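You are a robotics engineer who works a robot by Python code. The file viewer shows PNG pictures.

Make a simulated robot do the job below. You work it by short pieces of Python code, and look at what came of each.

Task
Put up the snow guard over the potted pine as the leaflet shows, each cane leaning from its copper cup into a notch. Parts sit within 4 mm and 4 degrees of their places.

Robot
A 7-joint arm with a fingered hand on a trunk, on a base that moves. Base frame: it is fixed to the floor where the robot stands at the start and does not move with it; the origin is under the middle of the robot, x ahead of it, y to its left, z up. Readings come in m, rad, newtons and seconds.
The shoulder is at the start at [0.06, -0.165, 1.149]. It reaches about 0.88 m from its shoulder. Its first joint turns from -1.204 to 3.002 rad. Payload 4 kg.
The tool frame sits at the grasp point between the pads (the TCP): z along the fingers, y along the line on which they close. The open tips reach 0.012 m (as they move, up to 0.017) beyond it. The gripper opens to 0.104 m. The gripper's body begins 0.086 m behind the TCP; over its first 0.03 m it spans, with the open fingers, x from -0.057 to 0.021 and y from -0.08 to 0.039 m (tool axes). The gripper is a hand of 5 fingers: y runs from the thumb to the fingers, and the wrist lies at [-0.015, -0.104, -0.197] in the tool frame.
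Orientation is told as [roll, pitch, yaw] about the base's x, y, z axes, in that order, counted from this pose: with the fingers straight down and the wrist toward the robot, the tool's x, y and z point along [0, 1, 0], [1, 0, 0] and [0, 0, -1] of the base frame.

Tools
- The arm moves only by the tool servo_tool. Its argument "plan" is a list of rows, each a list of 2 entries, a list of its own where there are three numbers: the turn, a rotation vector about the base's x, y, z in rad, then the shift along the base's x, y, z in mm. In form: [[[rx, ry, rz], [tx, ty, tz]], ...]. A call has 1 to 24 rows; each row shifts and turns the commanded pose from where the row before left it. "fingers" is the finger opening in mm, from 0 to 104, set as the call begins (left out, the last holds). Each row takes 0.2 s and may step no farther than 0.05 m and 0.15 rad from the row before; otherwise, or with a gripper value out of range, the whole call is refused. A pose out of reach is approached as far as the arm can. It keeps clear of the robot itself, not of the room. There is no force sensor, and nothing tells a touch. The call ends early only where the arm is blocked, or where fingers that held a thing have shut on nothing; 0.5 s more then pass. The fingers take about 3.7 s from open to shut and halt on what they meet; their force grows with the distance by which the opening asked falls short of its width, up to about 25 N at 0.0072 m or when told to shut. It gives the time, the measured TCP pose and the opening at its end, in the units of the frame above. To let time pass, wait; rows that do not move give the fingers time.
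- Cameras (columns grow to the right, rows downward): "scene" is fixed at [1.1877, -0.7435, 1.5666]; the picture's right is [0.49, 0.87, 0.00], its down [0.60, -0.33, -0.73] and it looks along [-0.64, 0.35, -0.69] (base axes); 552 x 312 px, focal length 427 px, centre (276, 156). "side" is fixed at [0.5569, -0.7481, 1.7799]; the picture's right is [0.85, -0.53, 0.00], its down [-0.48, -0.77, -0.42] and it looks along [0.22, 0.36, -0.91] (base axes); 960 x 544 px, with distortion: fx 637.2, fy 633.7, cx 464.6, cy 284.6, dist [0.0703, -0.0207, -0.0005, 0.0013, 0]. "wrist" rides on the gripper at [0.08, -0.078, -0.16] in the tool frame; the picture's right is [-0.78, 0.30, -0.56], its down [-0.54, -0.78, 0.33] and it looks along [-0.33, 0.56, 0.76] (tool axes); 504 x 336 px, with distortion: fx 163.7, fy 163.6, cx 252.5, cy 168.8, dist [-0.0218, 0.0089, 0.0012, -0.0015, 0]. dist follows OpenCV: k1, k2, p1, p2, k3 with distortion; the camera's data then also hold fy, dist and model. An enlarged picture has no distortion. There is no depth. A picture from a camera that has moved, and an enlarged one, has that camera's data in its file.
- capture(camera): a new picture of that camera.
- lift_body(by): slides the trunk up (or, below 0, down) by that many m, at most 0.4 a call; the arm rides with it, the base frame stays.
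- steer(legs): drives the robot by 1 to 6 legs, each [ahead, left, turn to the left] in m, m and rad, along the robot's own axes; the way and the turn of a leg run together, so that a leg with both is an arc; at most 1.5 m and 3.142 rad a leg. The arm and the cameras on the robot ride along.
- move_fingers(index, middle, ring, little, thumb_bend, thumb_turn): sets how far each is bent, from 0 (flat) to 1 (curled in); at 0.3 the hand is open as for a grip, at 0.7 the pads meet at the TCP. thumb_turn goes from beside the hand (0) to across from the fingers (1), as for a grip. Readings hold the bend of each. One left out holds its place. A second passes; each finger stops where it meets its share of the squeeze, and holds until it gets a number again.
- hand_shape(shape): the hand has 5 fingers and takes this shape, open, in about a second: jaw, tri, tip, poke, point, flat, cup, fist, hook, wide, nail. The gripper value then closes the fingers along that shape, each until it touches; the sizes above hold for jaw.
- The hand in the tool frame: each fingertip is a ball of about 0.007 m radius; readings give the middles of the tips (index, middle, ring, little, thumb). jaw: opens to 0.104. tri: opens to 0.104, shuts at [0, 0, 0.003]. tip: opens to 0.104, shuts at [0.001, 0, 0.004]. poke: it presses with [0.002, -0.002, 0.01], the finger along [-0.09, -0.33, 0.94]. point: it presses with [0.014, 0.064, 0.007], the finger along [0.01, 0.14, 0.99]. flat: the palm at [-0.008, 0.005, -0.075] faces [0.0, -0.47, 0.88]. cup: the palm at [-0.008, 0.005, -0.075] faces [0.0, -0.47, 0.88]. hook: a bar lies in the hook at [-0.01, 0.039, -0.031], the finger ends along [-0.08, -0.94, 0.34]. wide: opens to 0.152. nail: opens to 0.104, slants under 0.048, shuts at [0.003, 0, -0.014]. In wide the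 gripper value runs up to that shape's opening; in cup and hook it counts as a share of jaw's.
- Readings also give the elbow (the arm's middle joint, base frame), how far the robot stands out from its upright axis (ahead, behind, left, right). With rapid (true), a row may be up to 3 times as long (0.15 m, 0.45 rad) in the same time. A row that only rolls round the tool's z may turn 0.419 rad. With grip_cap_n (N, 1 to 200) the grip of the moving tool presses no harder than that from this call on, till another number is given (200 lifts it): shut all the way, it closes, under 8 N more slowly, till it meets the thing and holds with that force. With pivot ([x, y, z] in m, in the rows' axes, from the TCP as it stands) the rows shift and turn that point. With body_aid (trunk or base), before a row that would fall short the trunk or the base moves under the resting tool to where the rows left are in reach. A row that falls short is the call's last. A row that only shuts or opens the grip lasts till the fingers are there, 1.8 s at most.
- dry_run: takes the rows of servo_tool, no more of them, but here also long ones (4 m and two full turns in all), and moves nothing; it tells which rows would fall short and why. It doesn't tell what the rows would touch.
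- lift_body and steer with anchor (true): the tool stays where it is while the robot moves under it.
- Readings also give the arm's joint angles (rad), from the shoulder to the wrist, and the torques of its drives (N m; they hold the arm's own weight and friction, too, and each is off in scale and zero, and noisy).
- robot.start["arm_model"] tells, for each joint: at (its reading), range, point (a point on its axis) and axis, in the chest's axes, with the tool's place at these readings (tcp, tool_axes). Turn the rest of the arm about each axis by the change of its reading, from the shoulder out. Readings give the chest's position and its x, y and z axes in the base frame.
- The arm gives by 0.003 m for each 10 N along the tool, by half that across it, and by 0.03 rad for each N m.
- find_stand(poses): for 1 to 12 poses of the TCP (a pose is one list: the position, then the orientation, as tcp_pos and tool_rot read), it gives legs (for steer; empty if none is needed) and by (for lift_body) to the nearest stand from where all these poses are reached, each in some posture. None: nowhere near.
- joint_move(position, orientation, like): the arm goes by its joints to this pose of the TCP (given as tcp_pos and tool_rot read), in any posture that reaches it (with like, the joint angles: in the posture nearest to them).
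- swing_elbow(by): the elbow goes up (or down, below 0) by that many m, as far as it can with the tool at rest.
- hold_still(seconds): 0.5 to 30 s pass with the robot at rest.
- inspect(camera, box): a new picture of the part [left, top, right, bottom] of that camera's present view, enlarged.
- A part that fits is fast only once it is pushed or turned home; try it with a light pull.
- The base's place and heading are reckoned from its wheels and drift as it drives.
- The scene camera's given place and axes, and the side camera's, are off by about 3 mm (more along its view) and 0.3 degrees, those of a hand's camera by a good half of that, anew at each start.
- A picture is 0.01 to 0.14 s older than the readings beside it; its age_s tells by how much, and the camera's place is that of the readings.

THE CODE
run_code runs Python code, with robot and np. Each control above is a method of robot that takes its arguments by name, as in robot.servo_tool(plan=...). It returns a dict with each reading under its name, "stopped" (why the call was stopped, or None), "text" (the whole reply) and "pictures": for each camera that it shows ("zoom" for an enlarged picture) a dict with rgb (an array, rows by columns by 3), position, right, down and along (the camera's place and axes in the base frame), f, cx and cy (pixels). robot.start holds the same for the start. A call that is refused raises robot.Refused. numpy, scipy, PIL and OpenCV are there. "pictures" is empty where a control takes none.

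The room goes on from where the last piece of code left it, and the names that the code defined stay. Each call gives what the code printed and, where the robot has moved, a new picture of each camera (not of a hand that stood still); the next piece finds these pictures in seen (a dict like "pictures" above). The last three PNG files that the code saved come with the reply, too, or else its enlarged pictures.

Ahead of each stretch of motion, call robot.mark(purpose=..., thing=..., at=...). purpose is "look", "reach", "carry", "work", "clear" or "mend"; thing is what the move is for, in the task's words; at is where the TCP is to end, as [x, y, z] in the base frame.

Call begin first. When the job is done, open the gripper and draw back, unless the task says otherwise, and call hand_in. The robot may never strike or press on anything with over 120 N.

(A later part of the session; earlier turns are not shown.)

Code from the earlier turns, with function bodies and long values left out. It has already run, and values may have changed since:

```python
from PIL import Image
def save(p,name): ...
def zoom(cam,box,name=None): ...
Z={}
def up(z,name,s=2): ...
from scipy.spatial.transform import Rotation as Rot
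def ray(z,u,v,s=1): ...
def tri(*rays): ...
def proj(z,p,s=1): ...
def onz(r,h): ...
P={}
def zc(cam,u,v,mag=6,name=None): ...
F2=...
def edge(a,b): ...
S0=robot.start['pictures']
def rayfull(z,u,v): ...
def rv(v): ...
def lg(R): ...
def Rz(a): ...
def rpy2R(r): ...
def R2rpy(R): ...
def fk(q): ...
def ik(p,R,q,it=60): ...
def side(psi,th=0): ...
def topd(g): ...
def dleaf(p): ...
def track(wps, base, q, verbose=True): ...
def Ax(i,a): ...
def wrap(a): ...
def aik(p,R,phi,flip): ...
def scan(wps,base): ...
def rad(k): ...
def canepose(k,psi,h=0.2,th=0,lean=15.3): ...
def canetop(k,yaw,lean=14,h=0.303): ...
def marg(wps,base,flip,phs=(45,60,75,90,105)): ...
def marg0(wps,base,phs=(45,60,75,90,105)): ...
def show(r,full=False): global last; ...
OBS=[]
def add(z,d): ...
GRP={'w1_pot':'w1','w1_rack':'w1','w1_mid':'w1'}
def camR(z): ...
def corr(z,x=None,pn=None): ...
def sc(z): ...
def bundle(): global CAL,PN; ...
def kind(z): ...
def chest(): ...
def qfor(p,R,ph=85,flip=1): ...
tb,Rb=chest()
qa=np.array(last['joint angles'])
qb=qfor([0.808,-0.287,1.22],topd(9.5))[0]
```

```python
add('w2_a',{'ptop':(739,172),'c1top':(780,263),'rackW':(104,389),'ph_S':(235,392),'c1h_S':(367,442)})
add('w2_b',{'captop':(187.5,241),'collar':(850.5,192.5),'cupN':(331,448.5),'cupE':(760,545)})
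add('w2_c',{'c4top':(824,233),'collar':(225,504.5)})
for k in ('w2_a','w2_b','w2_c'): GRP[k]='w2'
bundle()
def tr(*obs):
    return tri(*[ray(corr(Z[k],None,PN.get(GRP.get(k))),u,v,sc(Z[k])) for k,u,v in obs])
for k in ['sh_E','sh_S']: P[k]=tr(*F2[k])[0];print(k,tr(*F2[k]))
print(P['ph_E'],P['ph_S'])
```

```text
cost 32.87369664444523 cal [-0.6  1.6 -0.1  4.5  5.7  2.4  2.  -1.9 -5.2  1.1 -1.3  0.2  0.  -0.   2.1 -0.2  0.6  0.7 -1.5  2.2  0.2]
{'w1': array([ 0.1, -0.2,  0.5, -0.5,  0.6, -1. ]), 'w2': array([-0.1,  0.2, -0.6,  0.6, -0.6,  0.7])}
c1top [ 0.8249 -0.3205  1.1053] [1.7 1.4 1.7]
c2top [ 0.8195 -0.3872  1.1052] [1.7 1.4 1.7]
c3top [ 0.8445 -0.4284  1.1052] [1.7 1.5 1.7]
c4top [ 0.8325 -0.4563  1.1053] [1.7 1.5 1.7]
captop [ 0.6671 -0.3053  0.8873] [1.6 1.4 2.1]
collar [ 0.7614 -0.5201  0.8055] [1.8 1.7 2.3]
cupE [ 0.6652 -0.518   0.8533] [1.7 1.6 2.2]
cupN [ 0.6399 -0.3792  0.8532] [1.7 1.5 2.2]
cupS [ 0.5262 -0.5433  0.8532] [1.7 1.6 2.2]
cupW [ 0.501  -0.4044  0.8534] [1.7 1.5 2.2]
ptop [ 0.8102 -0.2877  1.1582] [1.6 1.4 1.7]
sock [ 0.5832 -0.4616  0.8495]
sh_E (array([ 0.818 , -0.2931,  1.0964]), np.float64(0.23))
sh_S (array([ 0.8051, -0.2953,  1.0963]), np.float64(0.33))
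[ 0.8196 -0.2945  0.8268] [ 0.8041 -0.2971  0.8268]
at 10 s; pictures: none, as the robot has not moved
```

```python
CMD=[np.array([0.8087,-0.287,1.205]),topd(9.5)]
def meas(): return np.array(last['tcp_pos']),rpy2R(last['tool_rot'])
def path(wps,v=0.03,w=0.1,n=None,blend=0.25,start=None):
    # wps: list of (p,R); returns a list of poses along a rounded polyline with eased ends
    pts=[tuple(start or CMD)]+[(np.array(p,float),R) for p,R in wps]
    Rr=pts[0][1]
    X=np.array([np.r_[p,lg(R@Rr.T)] for p,R in pts])
    L=np.array([max(np.linalg.norm(d[:3])/v,np.linalg.norm(d[3:])/w,1e-6) for d in np.diff(X,axis=0)])
    D=[X[0]]
    for i in range(1,len(X)-1):
        b=min(L[i-1],L[i])*blend
        A=X[i]+(X[i-1]-X[i])*b/L[i-1];B=X[i]+(X[i+1]-X[i])*b/L[i]
        D+=[(1-t)**2*A+2*t*(1-t)*X[i]+t*t*B for t in np.linspace(0,1,9)]
    D=np.array(D+[X[-1]])
    s=np.r_[0,np.cumsum([max(np.linalg.norm(d[:3])/v,np.linalg.norm(d[3:])/w,1e-9) for d in np.diff(D,axis=0)])]
    if n is None: n=int(np.ceil(s[-1]+1.9))
    wt=np.minimum(np.minimum(np.arange(1,n+1),np.arange(n,0,-1))/3,1);u=np.cumsum(wt)/wt.sum()*s[-1]
    Y=np.array([np.interp(u,s,D[:,j]) for j in range(6)]).T
    return [(y[:3],rv(y[3:])@Rr) for y in Y]
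def rows_of(poses):
    rows=[];p,R=CMD
    for p1,R1 in poses:
        rows.append([[float(a) for a in lg(R1@R.T)],[float(a) for a in (p1-p)*1000]]);p,R=p1,R1
    return rows
def run(poses,full=False,**kw):
    global CMD
    rows=rows_of(poses)
    r=robot.servo_tool(plan=rows,**kw);CMD=[poses[-1][0].copy(),poses[-1][1].copy()]
    show(r,full);p,R=meas();print('  rows',len(rows),'err mm',((p-CMD[0])*1000).round(1),'mrad',(lg(R@CMD[1].T)*1000).round(1))
    if r['stopped'] or 'short' in r['text']: print(r['text'])
    return r
def dry(poses):
    t=robot.dry_run(plan=rows_of(poses))['text'];print(len(poses),t.split('\n')[0]);return t
ps_=path([([0.8103,-0.2878,1.091],topd(9.7))],v=0.016)
t=dry(ps_)
r=run(ps_,1,fingers=34);print(r['text'])
```

```text
10 every row is in reach
stopped None t 12.1 tcp [0.8096, -0.2877, 1.0908] rot [-0.002, -0.004, 0.169] w 0.0343
  q [1.784, 0.731, -1.485, 1.325, 1.393, -1.239, 0.452] tau [17.63, 0.9, 6.07, -0.72, -0.32, 0.81, 0.03] elb [0.4413, -0.477, 1.2039]
  tips [[0.009, 0.0243, 0.0044], [-0.0078, 0.0242, 0.004], [-0.0252, -0.0079, -0.0549], [-0.036, -0.0084, -0.0622], [0.0004, -0.0249, 0.0027]] bend [0.57, 0.57, 0.95, 0.96, 0.57, 1.0] base [0.1196, -0.0983, -0.002] chest [0.1249, -0.1027, 1.1483] [[1.0, -0.0018, -0.0031], [0.0018, 1.0, 0.0028], [0.0031, -0.0028, 1.0]]
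  rows 10 err mm [-0.7  0.1 -0.2] mrad [-1.3 -4.3 -0.3]
time: 12.1
tcp_pos: [0.8096, -0.2877, 1.0908]
tool_rot: [-0.002, -0.004, 0.169]
grip_width: 0.0343
shape: tri
bend: [0.57, 0.57, 0.95, 0.96, 0.57, 1.0]
fingertips: [[0.009, 0.0243, 0.0044], [-0.0078, 0.0242, 0.004], [-0.0252, -0.0079, -0.0549], [-0.036, -0.0084, -0.0622], [0.0004, -0.0249, 0.0027]]
joint angles: [1.784, 0.731, -1.485, 1.325, 1.393, -1.239, 0.452]
joint torques: [17.63, 0.9, 6.07, -0.72, -0.32, 0.81, 0.03]
elbow: [0.4413, -0.477, 1.2039]
joints allow a turn about the tool's z of: [1.92, -1.222]
trunk travel left (down, up): [-0.644, 0.266]
robot x, y, heading: [0.1196, -0.0983, -0.002]
stands out: [0.752, 0.24, 0.24, 0.45]
chest position: [0.1249, -0.1027, 1.1483]
chest axes: [[1.0, -0.0018, -0.0031], [0.0018, 1.0, 0.0028], [0.0031, -0.0028, 1.0]]
at 12 s; pictures: scene, wrist, side
```

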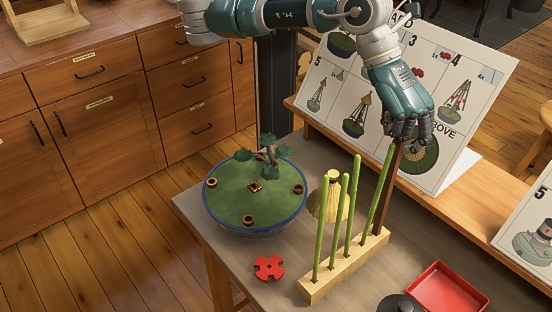

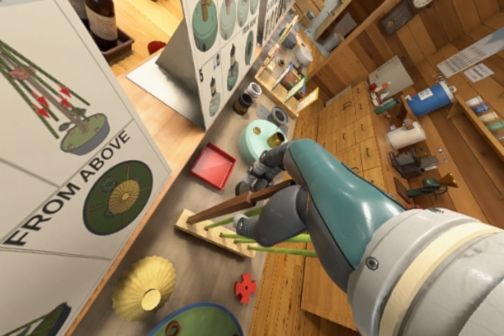

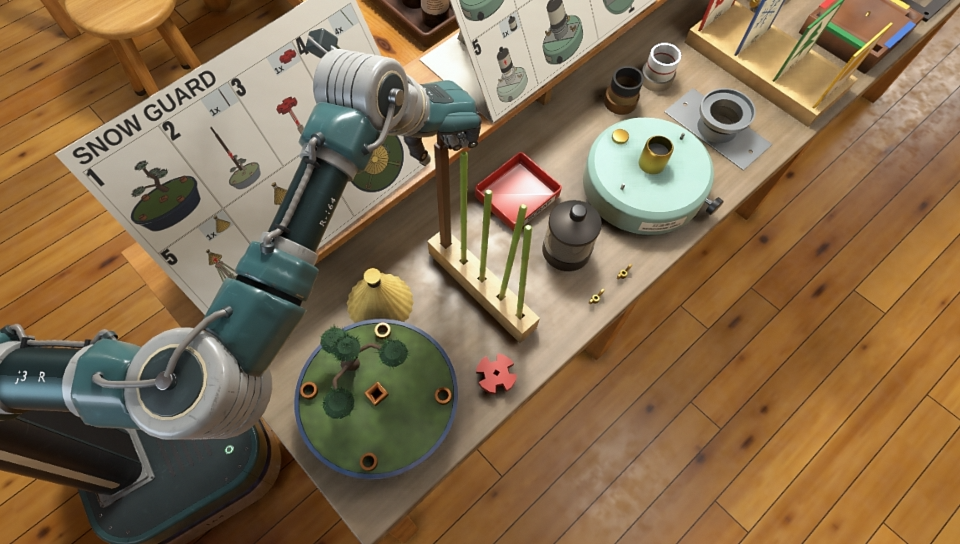

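```python
from PIL import ImageDraw
def fullproj(cam,p):
    z=seen[cam] if cam!='wrist' else None
    if cam=='wrist':
        tp,tR=meas();q=np.array([[-0.78,0.30,-0.56],[-0.54,-0.78,0.33],[-0.33,0.56,0.76]])@(tR.T@(np.array(p)-tp)-[0.08,-0.078,-0.16]);return np.array([252.5,168.8])+163.7*q[:2]/q[2]
    return proj(S0[cam],p)
def fullproj(cam,p):
    if cam=='wrist':
        tp,tR=meas();q=np.array([[-0.78,0.30,-0.56],[-0.54,-0.78,0.33],[-0.33,0.56,0.76]])@(tR.T@(np.array(p)-tp)-[0.08,-0.078,-0.16]);return np.array([252.5,168.8])+163.7*q[:2]/q[2]
    return proj(corr(S0[cam]),p)
def zp(cam,p,mag=6,name=None):
    u,v=fullproj(cam,p);return zc(cam,u,v,mag,name)
def tips():
    p,R=meas();return p+np.array(last['fingertips'])@R.T
def draw(z,name,balls=(),lines=(),pts=(),r=0.007):
    s=sc(z);c=corr(z);im=Image.fromarray(np.asarray(z['rgb']).astype(np.uint8))
    if s>1: im=im.resize((im.width*s,im.height*s),Image.LANCZOS)
    d=ImageDraw.Draw(im)
    for b in balls:
        u,v=proj(c,b,s);rr=s*c['f']*r/((b-c['position'])@c['along']);d.ellipse([u-rr,v-rr,u+rr,v+rr],outline=(0,255,255))
    for a,b in lines: d.line([tuple(proj(c,a,s)),tuple(proj(c,b,s))],fill=(0,255,255))
    for a in pts:
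        u,v=proj(c,a,s);d.line([u-5,v,u+5,v],fill=(255,0,255));d.line([u,v-5,u,v+5],fill=(255,0,255))
    im.save(name)
def look3(p,tag,mags=(6,6,5),**kw):
    for cam,m,n in zip(('side','scene','wrist'),mags,'abc'):
        if m: Z[tag+'_'+cam]=z=zp(cam,p,m);draw(z,n+'.png',**kw)
look3(meas()[0],'g1',balls=tips()[[0,1,4]],pts=[P['sh_E'],P['sh_S'],P['ptop'],P['c1top']])
```

```text
at 12 s; pictures: a.png, b.png, c.png
```

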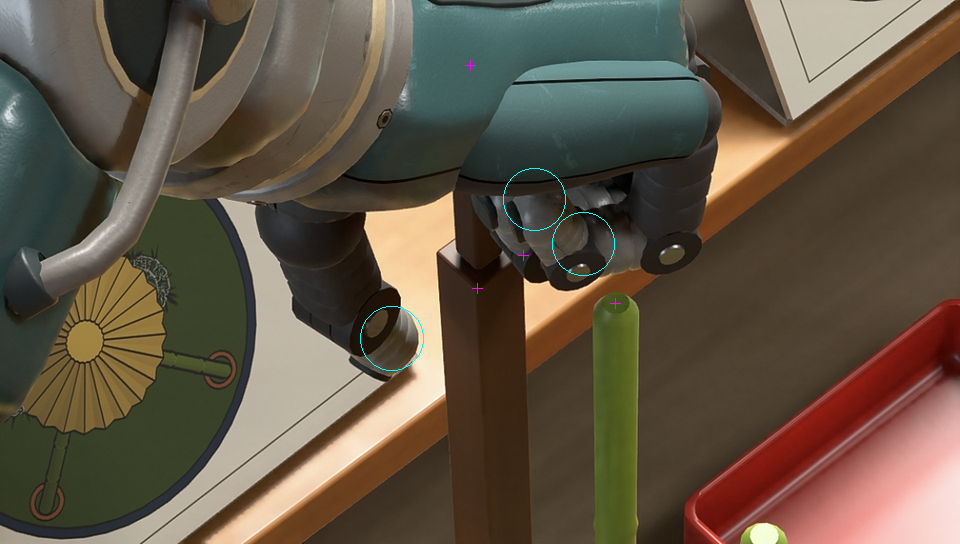

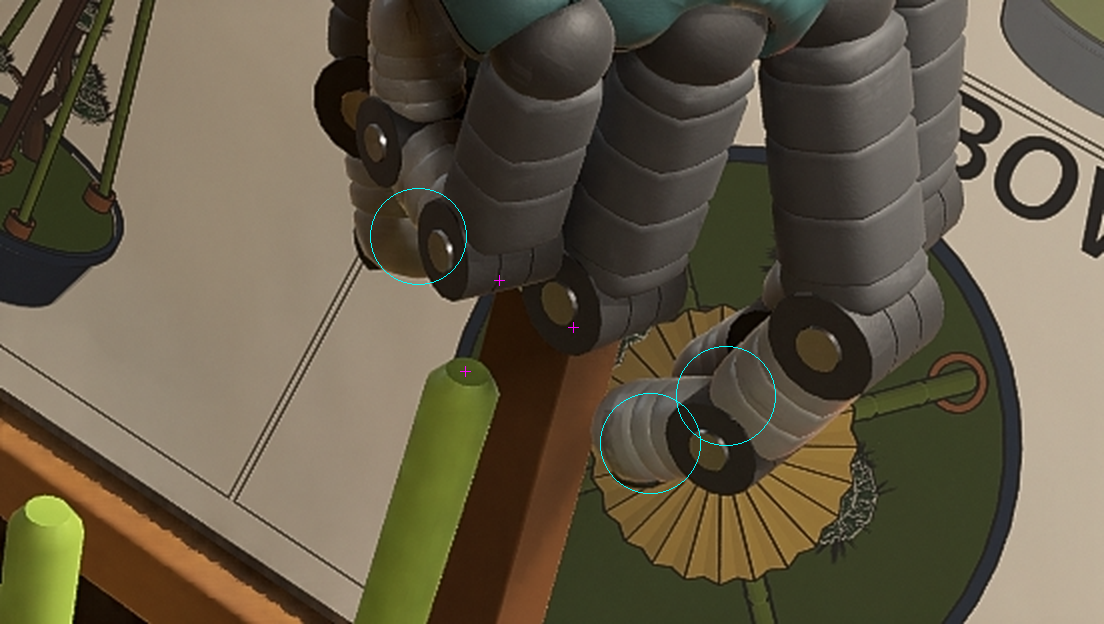

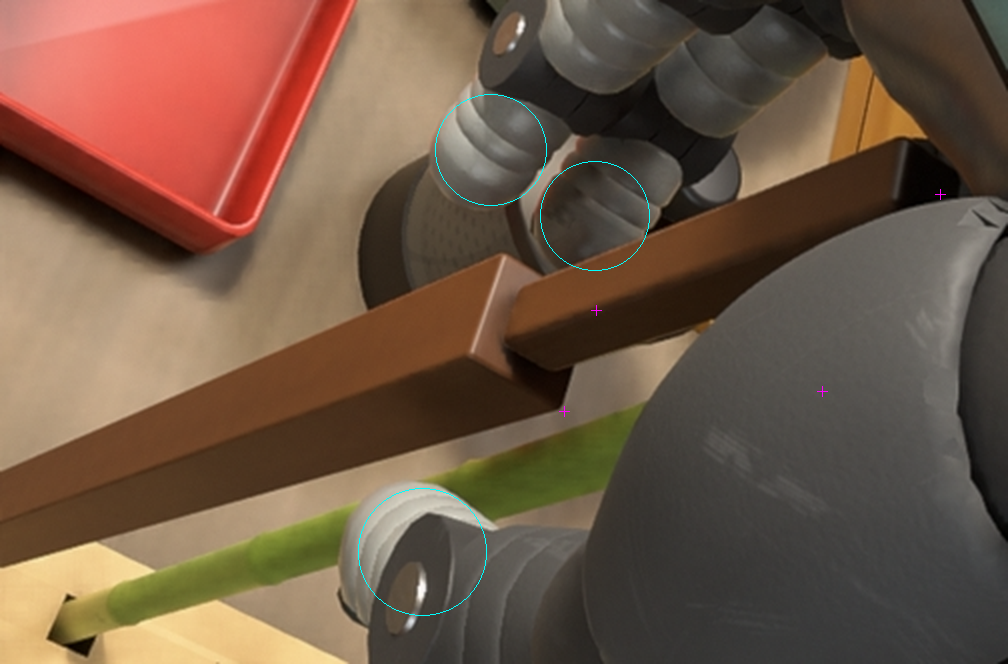

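```python
def grip(w,**kw):
    return run([tuple(CMD)],1,fingers=w,**kw)
r=grip(0)
look3(meas()[0],'g2',balls=tips()[[0,1,4]],pts=[P['sh_E'],P['sh_S'],P['ptop'],P['c1top']])
```

```text
stopped None t 14.0 tcp [0.81, -0.288, 1.0905] rot [0.001, -0.005, 0.17] w 0.0069
  q [1.784, 0.731, -1.485, 1.325, 1.393, -1.237, 0.449] tau [17.93, 2.11, 6.33, -0.79, -0.56, 0.74, 0.08] elb [0.4413, -0.477, 1.2039]
  tips [[0.0064, 0.0026, 0.0019], [-0.0083, 0.0113, 0.005], [-0.0251, -0.007, -0.0604], [-0.0356, -0.0079, -0.0675], [-0.0002, -0.0099, 0.0015]] bend [0.72, 0.66, 0.99, 1.0, 0.66, 1.0] base [0.1196, -0.0983, -0.002] chest [0.1249, -0.1026, 1.1483] [[1.0, -0.0016, -0.0032], [0.0016, 1.0, 0.0027], [0.0032, -0.0027, 1.0]]
  rows 1 err mm [-0.3 -0.2 -0.5] mrad [ 1.8 -4.8  0.7]
at 14 s; pictures: scene, wrist, side, a.png, b.png, c.png
```

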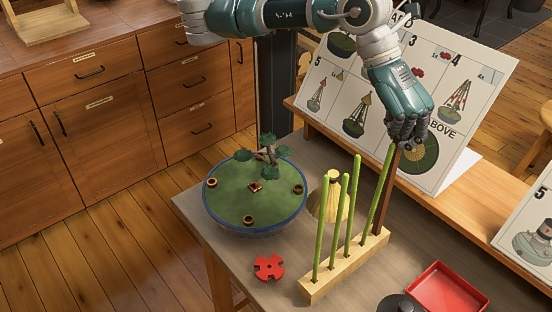

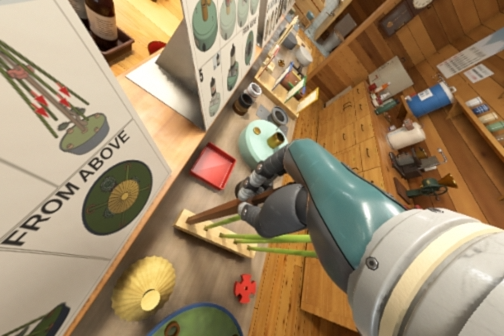

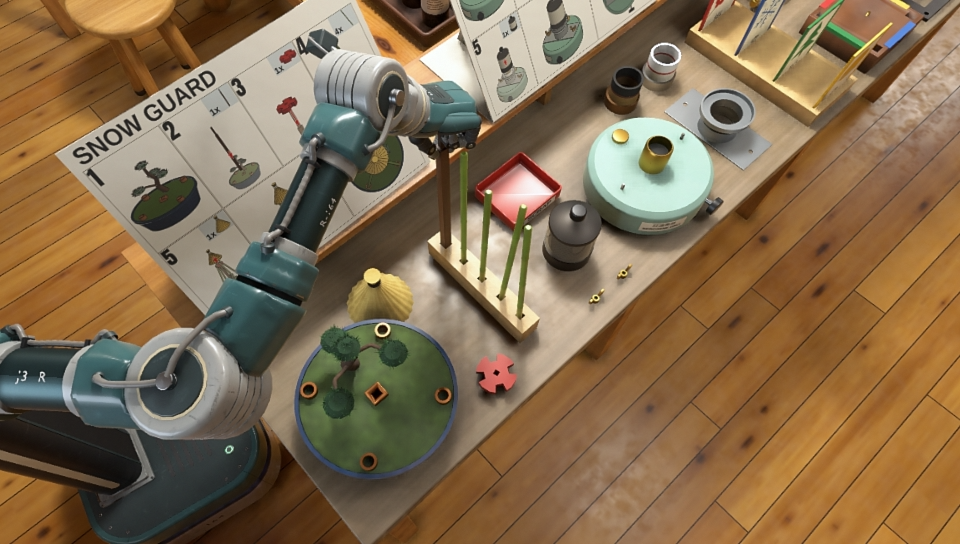

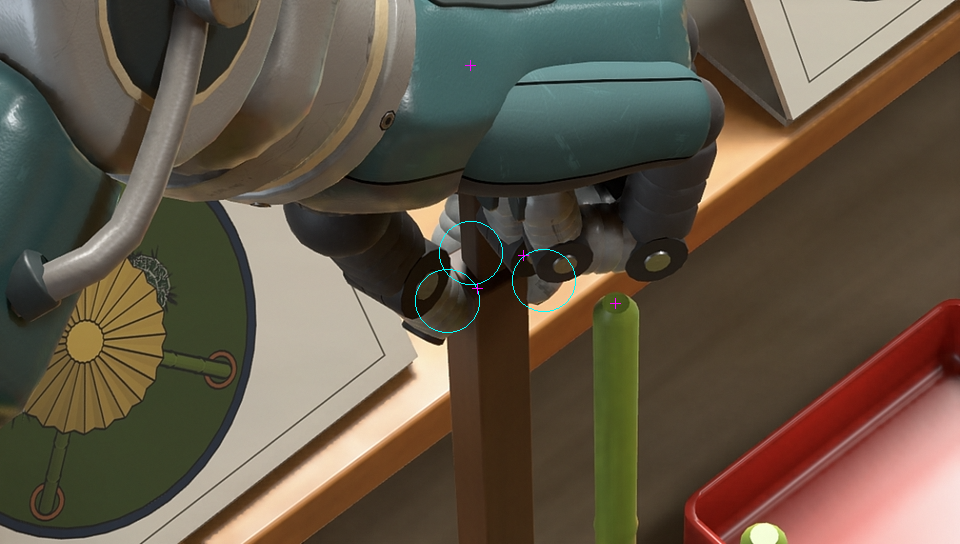

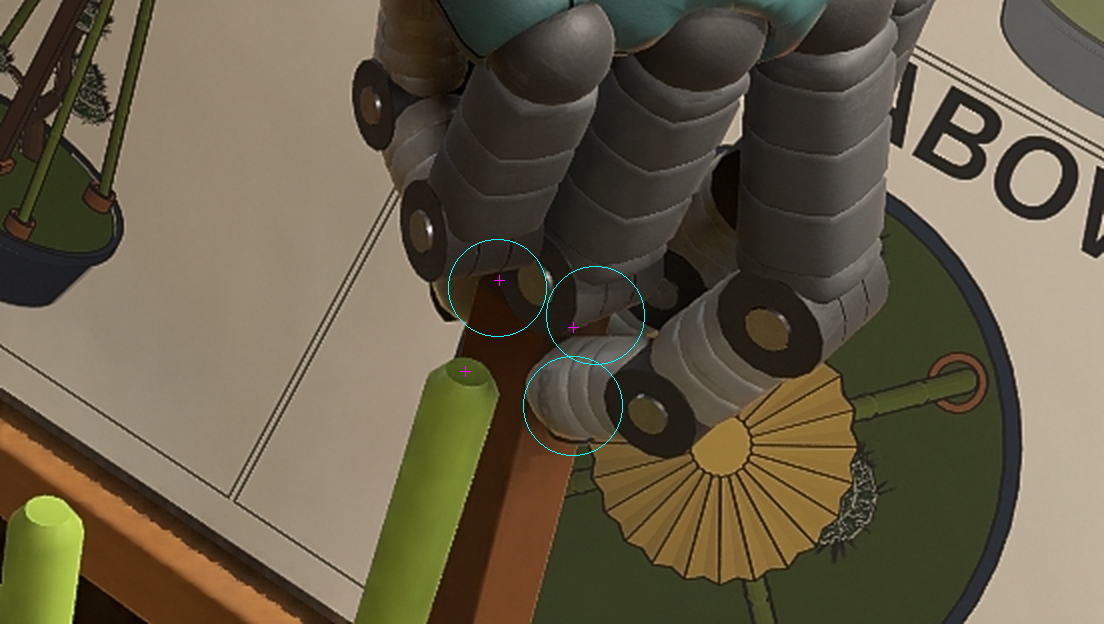

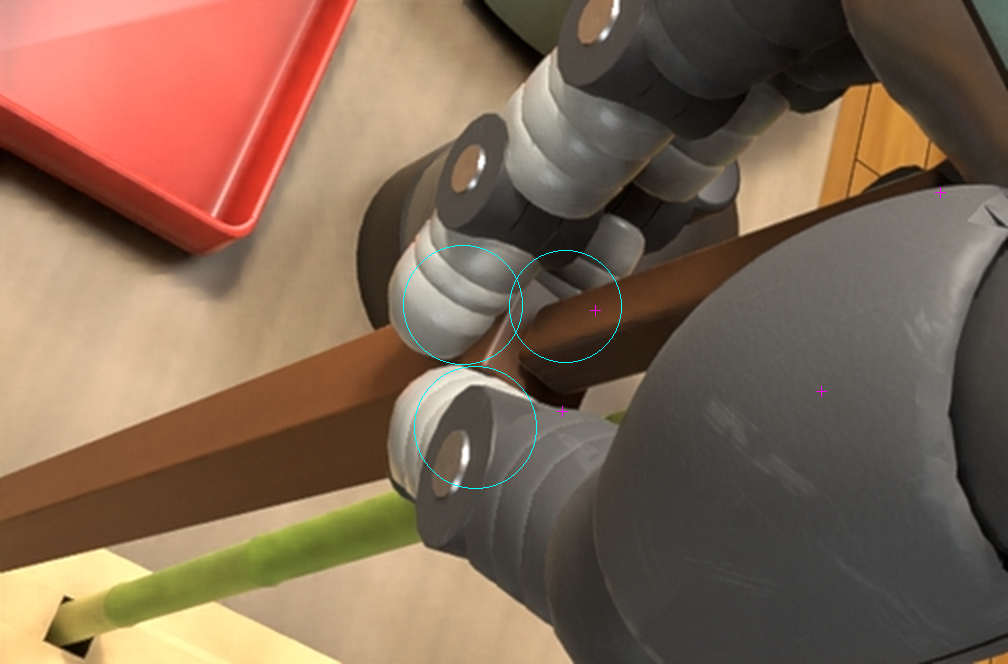

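```python
robot.mark(purpose='carry',thing='post',at=[0.583,-0.458,1.11])
r=run(path([(CMD[0]+[0,0.001,0.018],CMD[1])],n=3),1)
look3(meas()[0],'g3',mags=(6,0,5),balls=tips()[[0,1,4]])
Z['g3b']=zp('side',P['ph_S'],8,'b.png')
```

```text
stopped stopped in row 3: the held thing left the tool; the commanded pose is now the measured one t 15.5 tcp [0.8115, -0.2868, 1.1089] rot [0.0, -0.003, 0.168] w 0.0001
  q [1.824, 0.716, -1.499, 1.297, 1.421, -1.257, 0.438] tau [17.43, 0.9, 5.69, -0.54, -0.17, 0.53, 0.0] elb [0.4417, -0.4727, 1.2169]
  tips [[0.0094, -0.002, 0.0016], [-0.0104, -0.0068, -0.0025], [-0.0251, -0.004, -0.066], [-0.0371, -0.0044, -0.071], [0.0018, 0.0093, -0.0043]] bend [0.72, 0.75, 1.0, 1.0, 0.77, 1.0] base [0.1196, -0.0983, -0.002] chest [0.1251, -0.1027, 1.1488] [[1.0, -0.0018, -0.0033], [0.0019, 1.0, 0.0027], [0.0033, -0.0027, 1.0]]
  rows 3 err mm [ 1.2  0.  -0.1] mrad [ 0.5 -3.  -1.3]
time: 15.5
tcp_pos: [0.8115, -0.2868, 1.1089]
tool_rot: [0.0, -0.003, 0.168]
grip_width: 0.0001
shape: tri
bend: [0.72, 0.75, 1.0, 1.0, 0.77, 1.0]
fingertips: [[0.0094, -0.002, 0.0016], [-0.0104, -0.0068, -0.0025], [-0.0251, -0.004, -0.066], [-0.0371, -0.0044, -0.071], [0.0018, 0.0093, -0.0043]]
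joint angles: [1.824, 0.716, -1.499, 1.297, 1.421, -1.257, 0.438]
joint torques: [17.43, 0.9, 5.69, -0.54, -0.17, 0.53, 0.0]
elbow: [0.4417, -0.4727, 1.2169]
joints allow a turn about the tool's z of: [1.92, -1.222]
trunk travel left (down, up): [-0.644, 0.266]
robot x, y, heading: [0.1196, -0.0983, -0.002]
stands out: [0.735, 0.24, 0.24, 0.445]
chest position: [0.1251, -0.1027, 1.1488]
chest axes: [[1.0, -0.0018, -0.0033], [0.0019, 1.0, 0.0027], [0.0033, -0.0027, 1.0]]
stopped in row 3: the held thing left the tool; the commanded pose is now the measured one
at 16 s; pictures: scene, wrist, side, a.png, c.png, b.png
```

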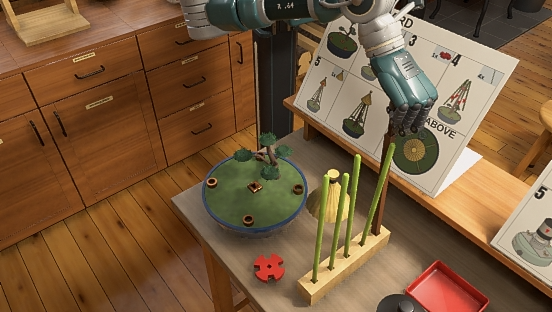

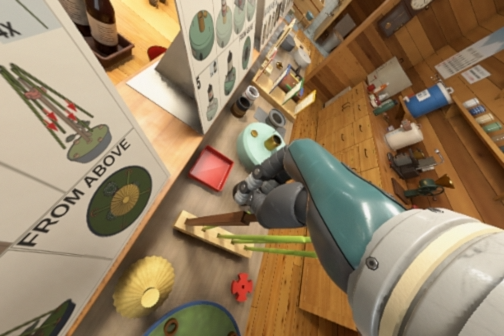

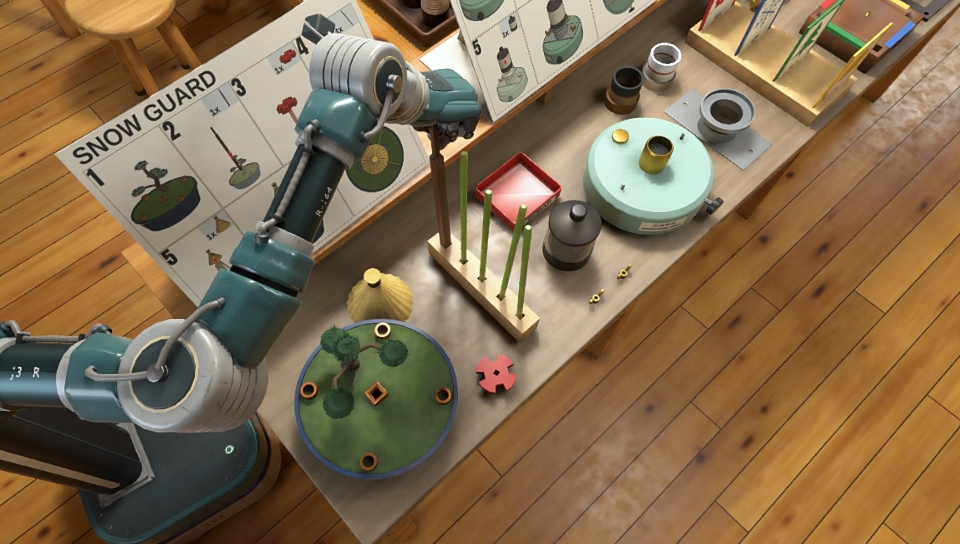

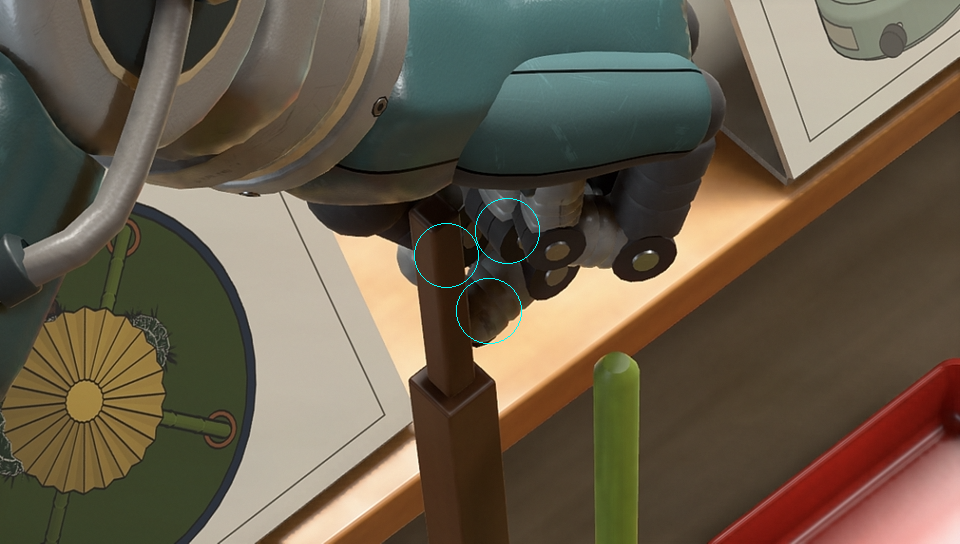

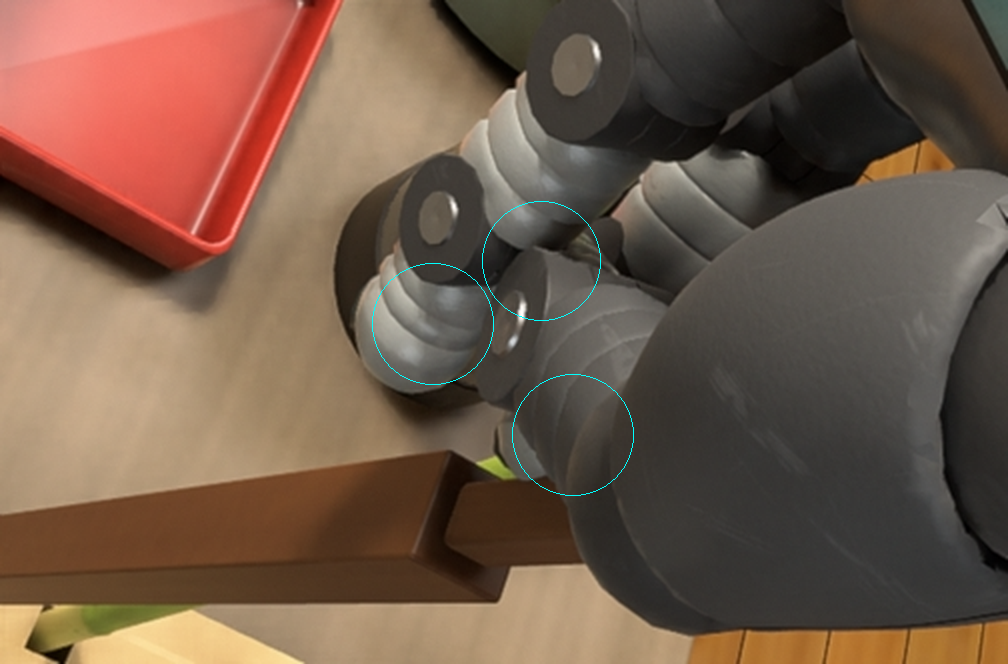

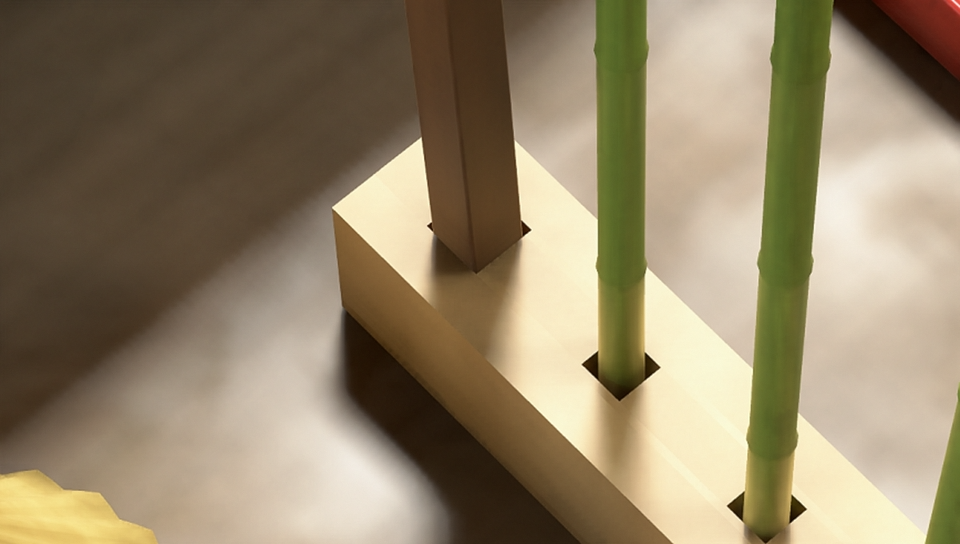

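```python
CMD=[meas()[0],topd(9.7)]
print(onz(ray(corr(Z['g3_side']),453,380),1.096),onz(ray(corr(Z['g3_side']),440,208),1.157))
robot.mark(purpose='mend',thing='post',at=[0.795,-0.310,1.145])
r=run(path([(CMD[0]+[-0.001,0.003,0.04],CMD[1]),(CMD[0]+[-0.004,0.0,0.072],CMD[1])],v=0.02),fingers=30)
show(robot.hand_shape(shape='tip'),1)
look3(np.array([0.795,-0.31,1.135]),'g4',mags=(6,6,5),balls=tips()[[0,1,4]])
```

```text
[ 0.796  -0.2996  1.096 ] [ 0.7943 -0.3016  1.157 ]
stopped None t 17.4 tcp [0.8071, -0.286, 1.1812] rot [0.0, -0.001, 0.168] w 0.0292
  q [1.918, 0.649, -1.44, 1.171, 1.463, -1.384, 0.367] tau [18.21, 0.78, 5.39, -0.1, -0.29, 0.86, 0.07] elb [0.4463, -0.454, 1.2491]
  rows 6 err mm [-0.4  0.8  0.3] mrad [ 0.2 -1.  -1.3]
stopped None t 18.3 tcp [0.8069, -0.2861, 1.1812] rot [0.0, -0.003, 0.168] w 0.0989
  q [1.918, 0.649, -1.44, 1.173, 1.463, -1.384, 0.367] tau [17.62, 0.91, 5.37, -0.52, -0.27, 0.83, 0.03] elb [0.4429, -0.456, 1.2478]
  tips [[0.0015, 0.0583, 0.0031], [-0.0088, -0.0029, -0.0451], [-0.0248, -0.0071, -0.0552], [-0.0377, -0.0083, -0.0623], [-0.0001, -0.0591, 0.0018]] bend [0.3, 0.91, 0.95, 0.96, 0.33, 0.98] base [0.1196, -0.0983, -0.002] chest [0.1249, -0.1026, 1.1488] [[1.0, -0.0018, -0.0031], [0.0018, 1.0, 0.0027], [0.0031, -0.0027, 1.0]]
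at 18 s; pictures: scene, wrist, side, a.png, b.png, c.png
```

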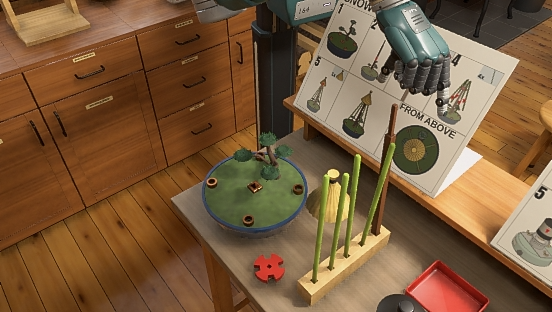

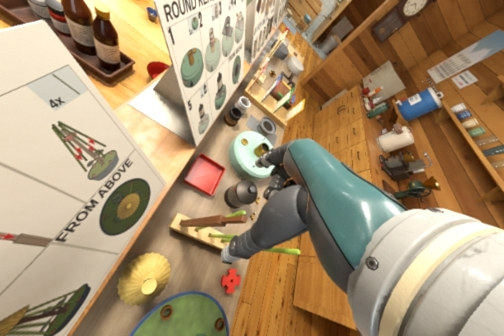

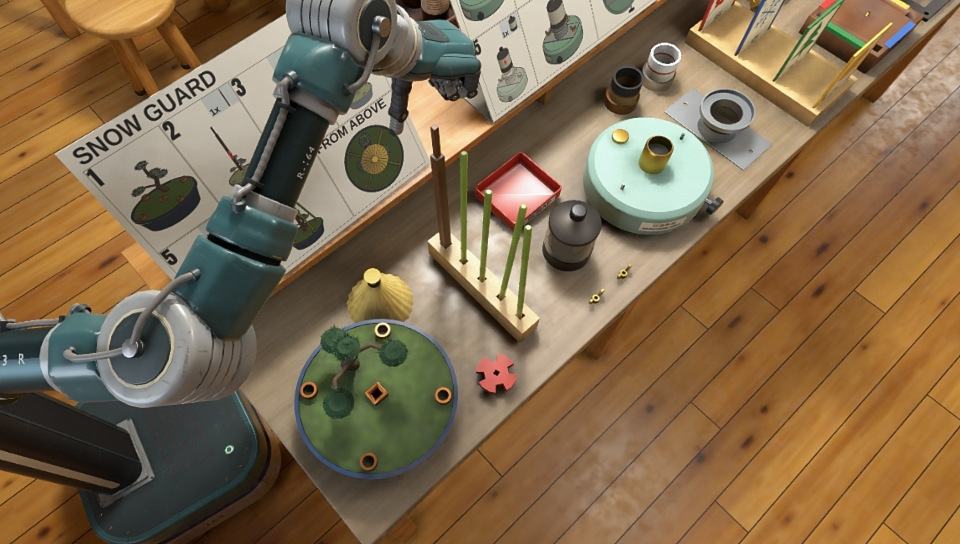

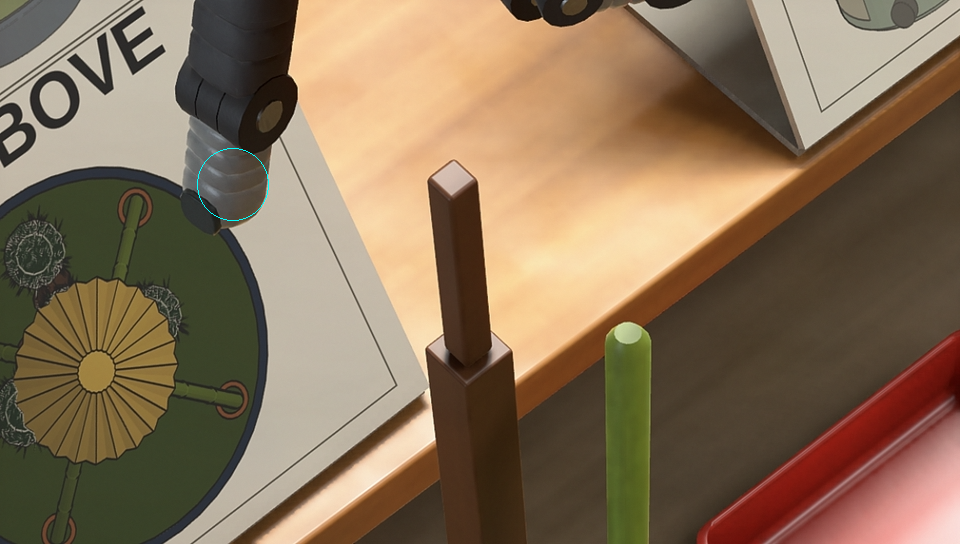

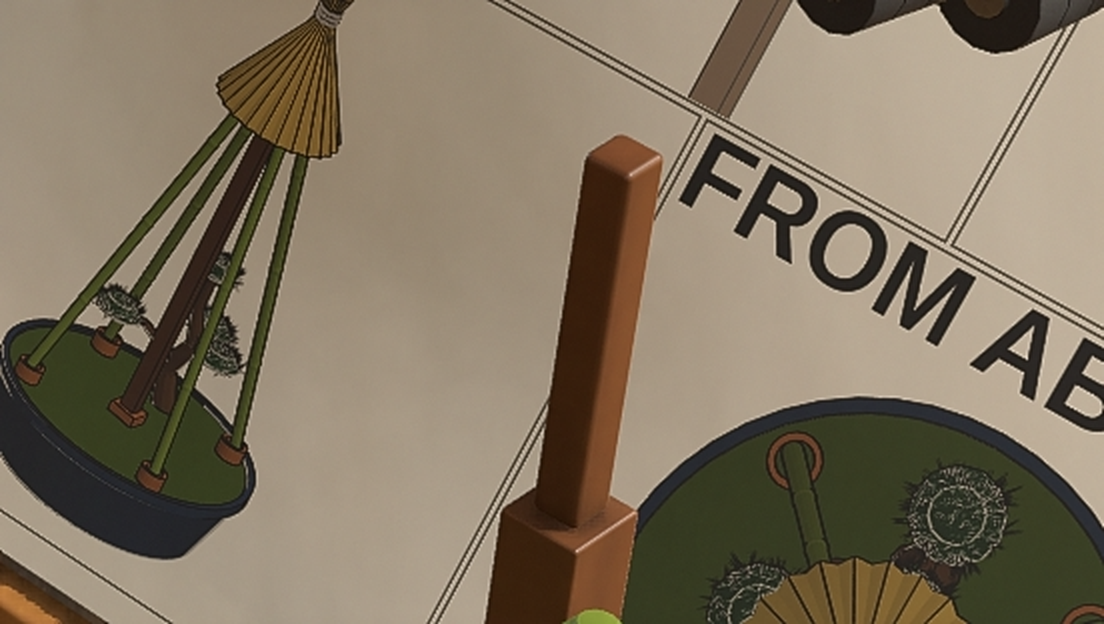

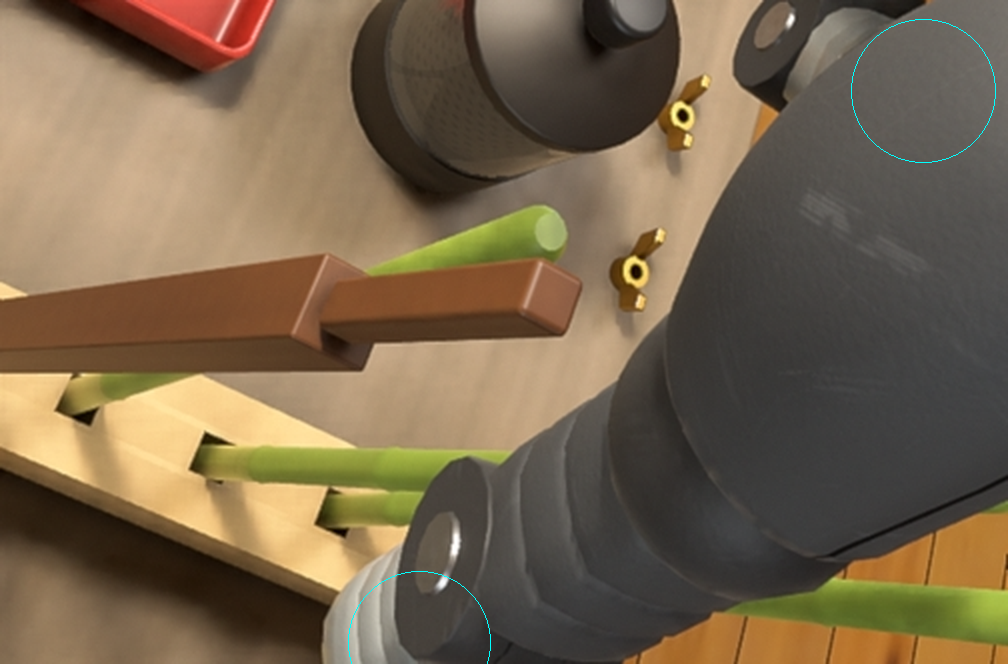

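```python
add('g4_side',{'ptop2':(453.5,179)});add('g4_scene',{'ptop2':(624.5,155)});add('g4_wrist',{'ptop2':(552,297),'c1top':(550,231.5)});GRP['g4_wrist']='w3'
add('g1_wrist',{'ph_S':(86,656)});GRP['g1_wrist']='w4'
bundle()
print(P['ptop2'])
sE=tr(('g4_side',513,350),('g4_scene',577,552));sS=tr(('g4_side',467,385),('g4_scene',501,507));print(sE,sS)
d=sE[0]-sS[0];print(np.degrees(np.arctan2(d[1],d[0])))
hole=(P['ph_E']+P['ph_S'])/2+0.00785*np.array([-0.165,0.986,0]);print(hole)
ax=P['ptop2']-(hole+Rz(9.5)@[-0.0009,-0.0005,0]);ax/=np.linalg.norm(ax);print(ax,np.degrees(Rz(-9.5)@ax))
```

```text
cost 224.6218785648685 cal [-0.8  1.5 -0.2  5.   7.1  2.2  2.  -2.1 -6.   0.2 -0.9  0.2 -0.2 -0.2  2.1 -0.7  1.1  1.6 -1.8  2.6 -0.3]
{'w1': array([ 0.5, -0.2,  0.4, -1. , -0.3, -0.9]), 'w2': array([ 0.3, -0. , -0.5, -0.1, -1.6,  0.8]), 'w3': array([ 0.3, -1.3,  0.5, -1.1, -0.3, -0.3]), 'w4': array([-6.5, 37.4, -0.6,  6.1,  4.6, -0.1])}
c1top [ 0.8255 -0.3206  1.1056] [1.6 1.4 1.7]
c2top [ 0.82   -0.3874  1.1056] [1.7 1.4 1.7]
c3top [ 0.845  -0.4286  1.1056] [1.7 1.5 1.7]
c4top [ 0.8329 -0.4564  1.1057] [1.7 1.5 1.7]
captop [ 0.668  -0.3055  0.8876] [1.6 1.4 2.2]
collar [ 0.7622 -0.5204  0.806 ] [1.8 1.7 2.3]
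cupE [ 0.6659 -0.5181  0.8536] [1.7 1.6 2.2]
cupN [ 0.6408 -0.3794  0.8535] [1.7 1.5 2.2]
cupS [ 0.5269 -0.5432  0.8534] [1.7 1.7 2.2]
cupW [ 0.5019 -0.4044  0.8537] [1.7 1.5 2.2]
ptop [ 0.8107 -0.2878  1.1585] [1.6 1.3 1.7]
ptop2 [ 0.7946 -0.3026  1.1582] [1.6 1.4 1.7]
sock [ 0.584  -0.4617  0.8498]
[ 0.7946 -0.3026  1.1582]
(array([ 0.8054, -0.3055,  1.0968]), np.float64(0.27)) (array([ 0.7922, -0.308 ,  1.0965]), np.float64(0.01))
10.87416652980754
[ 0.8115 -0.2884  0.8274]
[-0.0486 -0.0409  0.998 ] [-3.1323 -1.8491 57.1802]
at 18 s; pictures: none, as the robot has not moved
```

```python
OBS[:]=[o for o in OBS if o[1]!='g1_wrist'];GRP.pop('g1_wrist')
bundle()
hole=(P['ph_E']+P['ph_S'])/2+0.00785*np.array([-0.165,0.986,0])
ax=P['ptop2']-(hole+Rz(9.5)@[-0.0009,-0.0005,0]);ax/=np.linalg.norm(ax)
def align(a,b):
    c=np.cross(a,b);s=np.linalg.norm(c);return rv(c/max(s,1e-12)*np.arctan2(s,np.dot(a,b)))
UP=np.array([0,0,1.])
Rg=align(UP,ax)@topd(10)
pg=P['ptop2']-ax*0.011-Rg@[0.0008,0,0]
print(pg,hole)
robot.mark(purpose='mend',thing='post',at=[float(v) for v in pg])
r=run(path([(pg+ax*0.02,Rg),(pg,Rg)],n=10),1,fingers=22)
look3(meas()[0],'g5',mags=(6,6,6),balls=tips()[[0,4]],pts=[P['ptop2']])
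```

```text
cost 35.03252414036298 cal [-0.7  1.7 -0.7  4.4  5.5  2.2  2.1 -1.7 -5.5  1.1 -1.5 -0.  -0.   0.1  1.8 -0.3  0.4  0.2 -1.5  2.   0.8]
{'w1': array([ 0.1, -0.1,  0.4, -0.3,  0.6, -0.7]), 'w2': array([-0. ,  0.6, -0.8,  0.9, -0.8,  1. ]), 'w3': array([-0. , -0.5,  0.1, -0.6,  0.2, -0.3])}
c1top [ 0.8249 -0.32    1.1049] [1.6 1.4 1.7]
c2top [ 0.8195 -0.3868  1.1049] [1.6 1.4 1.7]
c3top [ 0.8445 -0.428   1.1049] [1.7 1.5 1.7]
c4top [ 0.8326 -0.4559  1.105 ] [1.7 1.5 1.7]
captop [ 0.6669 -0.3049  0.8867] [1.6 1.4 2.1]
collar [ 0.7614 -0.5199  0.8048] [1.8 1.7 2.2]
cupE [ 0.6651 -0.5178  0.8526] [1.7 1.6 2.1]
cupN [ 0.6397 -0.3789  0.8526] [1.6 1.5 2.1]
cupS [ 0.5259 -0.5432  0.8525] [1.7 1.6 2.1]
cupW [ 0.5006 -0.4042  0.8528] [1.6 1.5 2.1]
ptop [ 0.8101 -0.2872  1.158 ] [1.6 1.3 1.6]
ptop2 [ 0.794  -0.302   1.1576] [1.6 1.3 1.6]
sock [ 0.583  -0.4614  0.8489]
[ 0.7947 -0.3023  1.1466] [ 0.8105 -0.2875  0.8261]
stopped None t 20.6 tcp [0.7933, -0.3017, 1.1477] rot [0.032, -0.053, 0.176] w 0.0235
  q [1.859, 0.785, -1.445, 1.351, 1.449, -1.281, 0.424] tau [16.56, 0.68, 5.98, -0.44, -0.27, 0.87, 0.05] elb [0.4249, -0.4908, 1.2256]
  tips [[-0.0005, 0.0184, 0.0041], [-0.0094, -0.0041, -0.047], [-0.0248, -0.0071, -0.0552], [-0.0367, -0.0077, -0.0622], [0.0006, -0.0195, 0.002]] bend [0.61, 0.93, 0.95, 0.96, 0.61, 1.0] base [0.1196, -0.0983, -0.002] chest [0.1246, -0.102, 1.1489] [[1.0, -0.0018, -0.003], [0.0018, 1.0, 0.0029], [0.003, -0.0029, 1.0]]
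  rows 10 err mm [-1.4  0.6  1.1] mrad [-1.1  0.5  2.3]
at 21 s; pictures: scene, wrist, side, a.png, b.png, c.png
```

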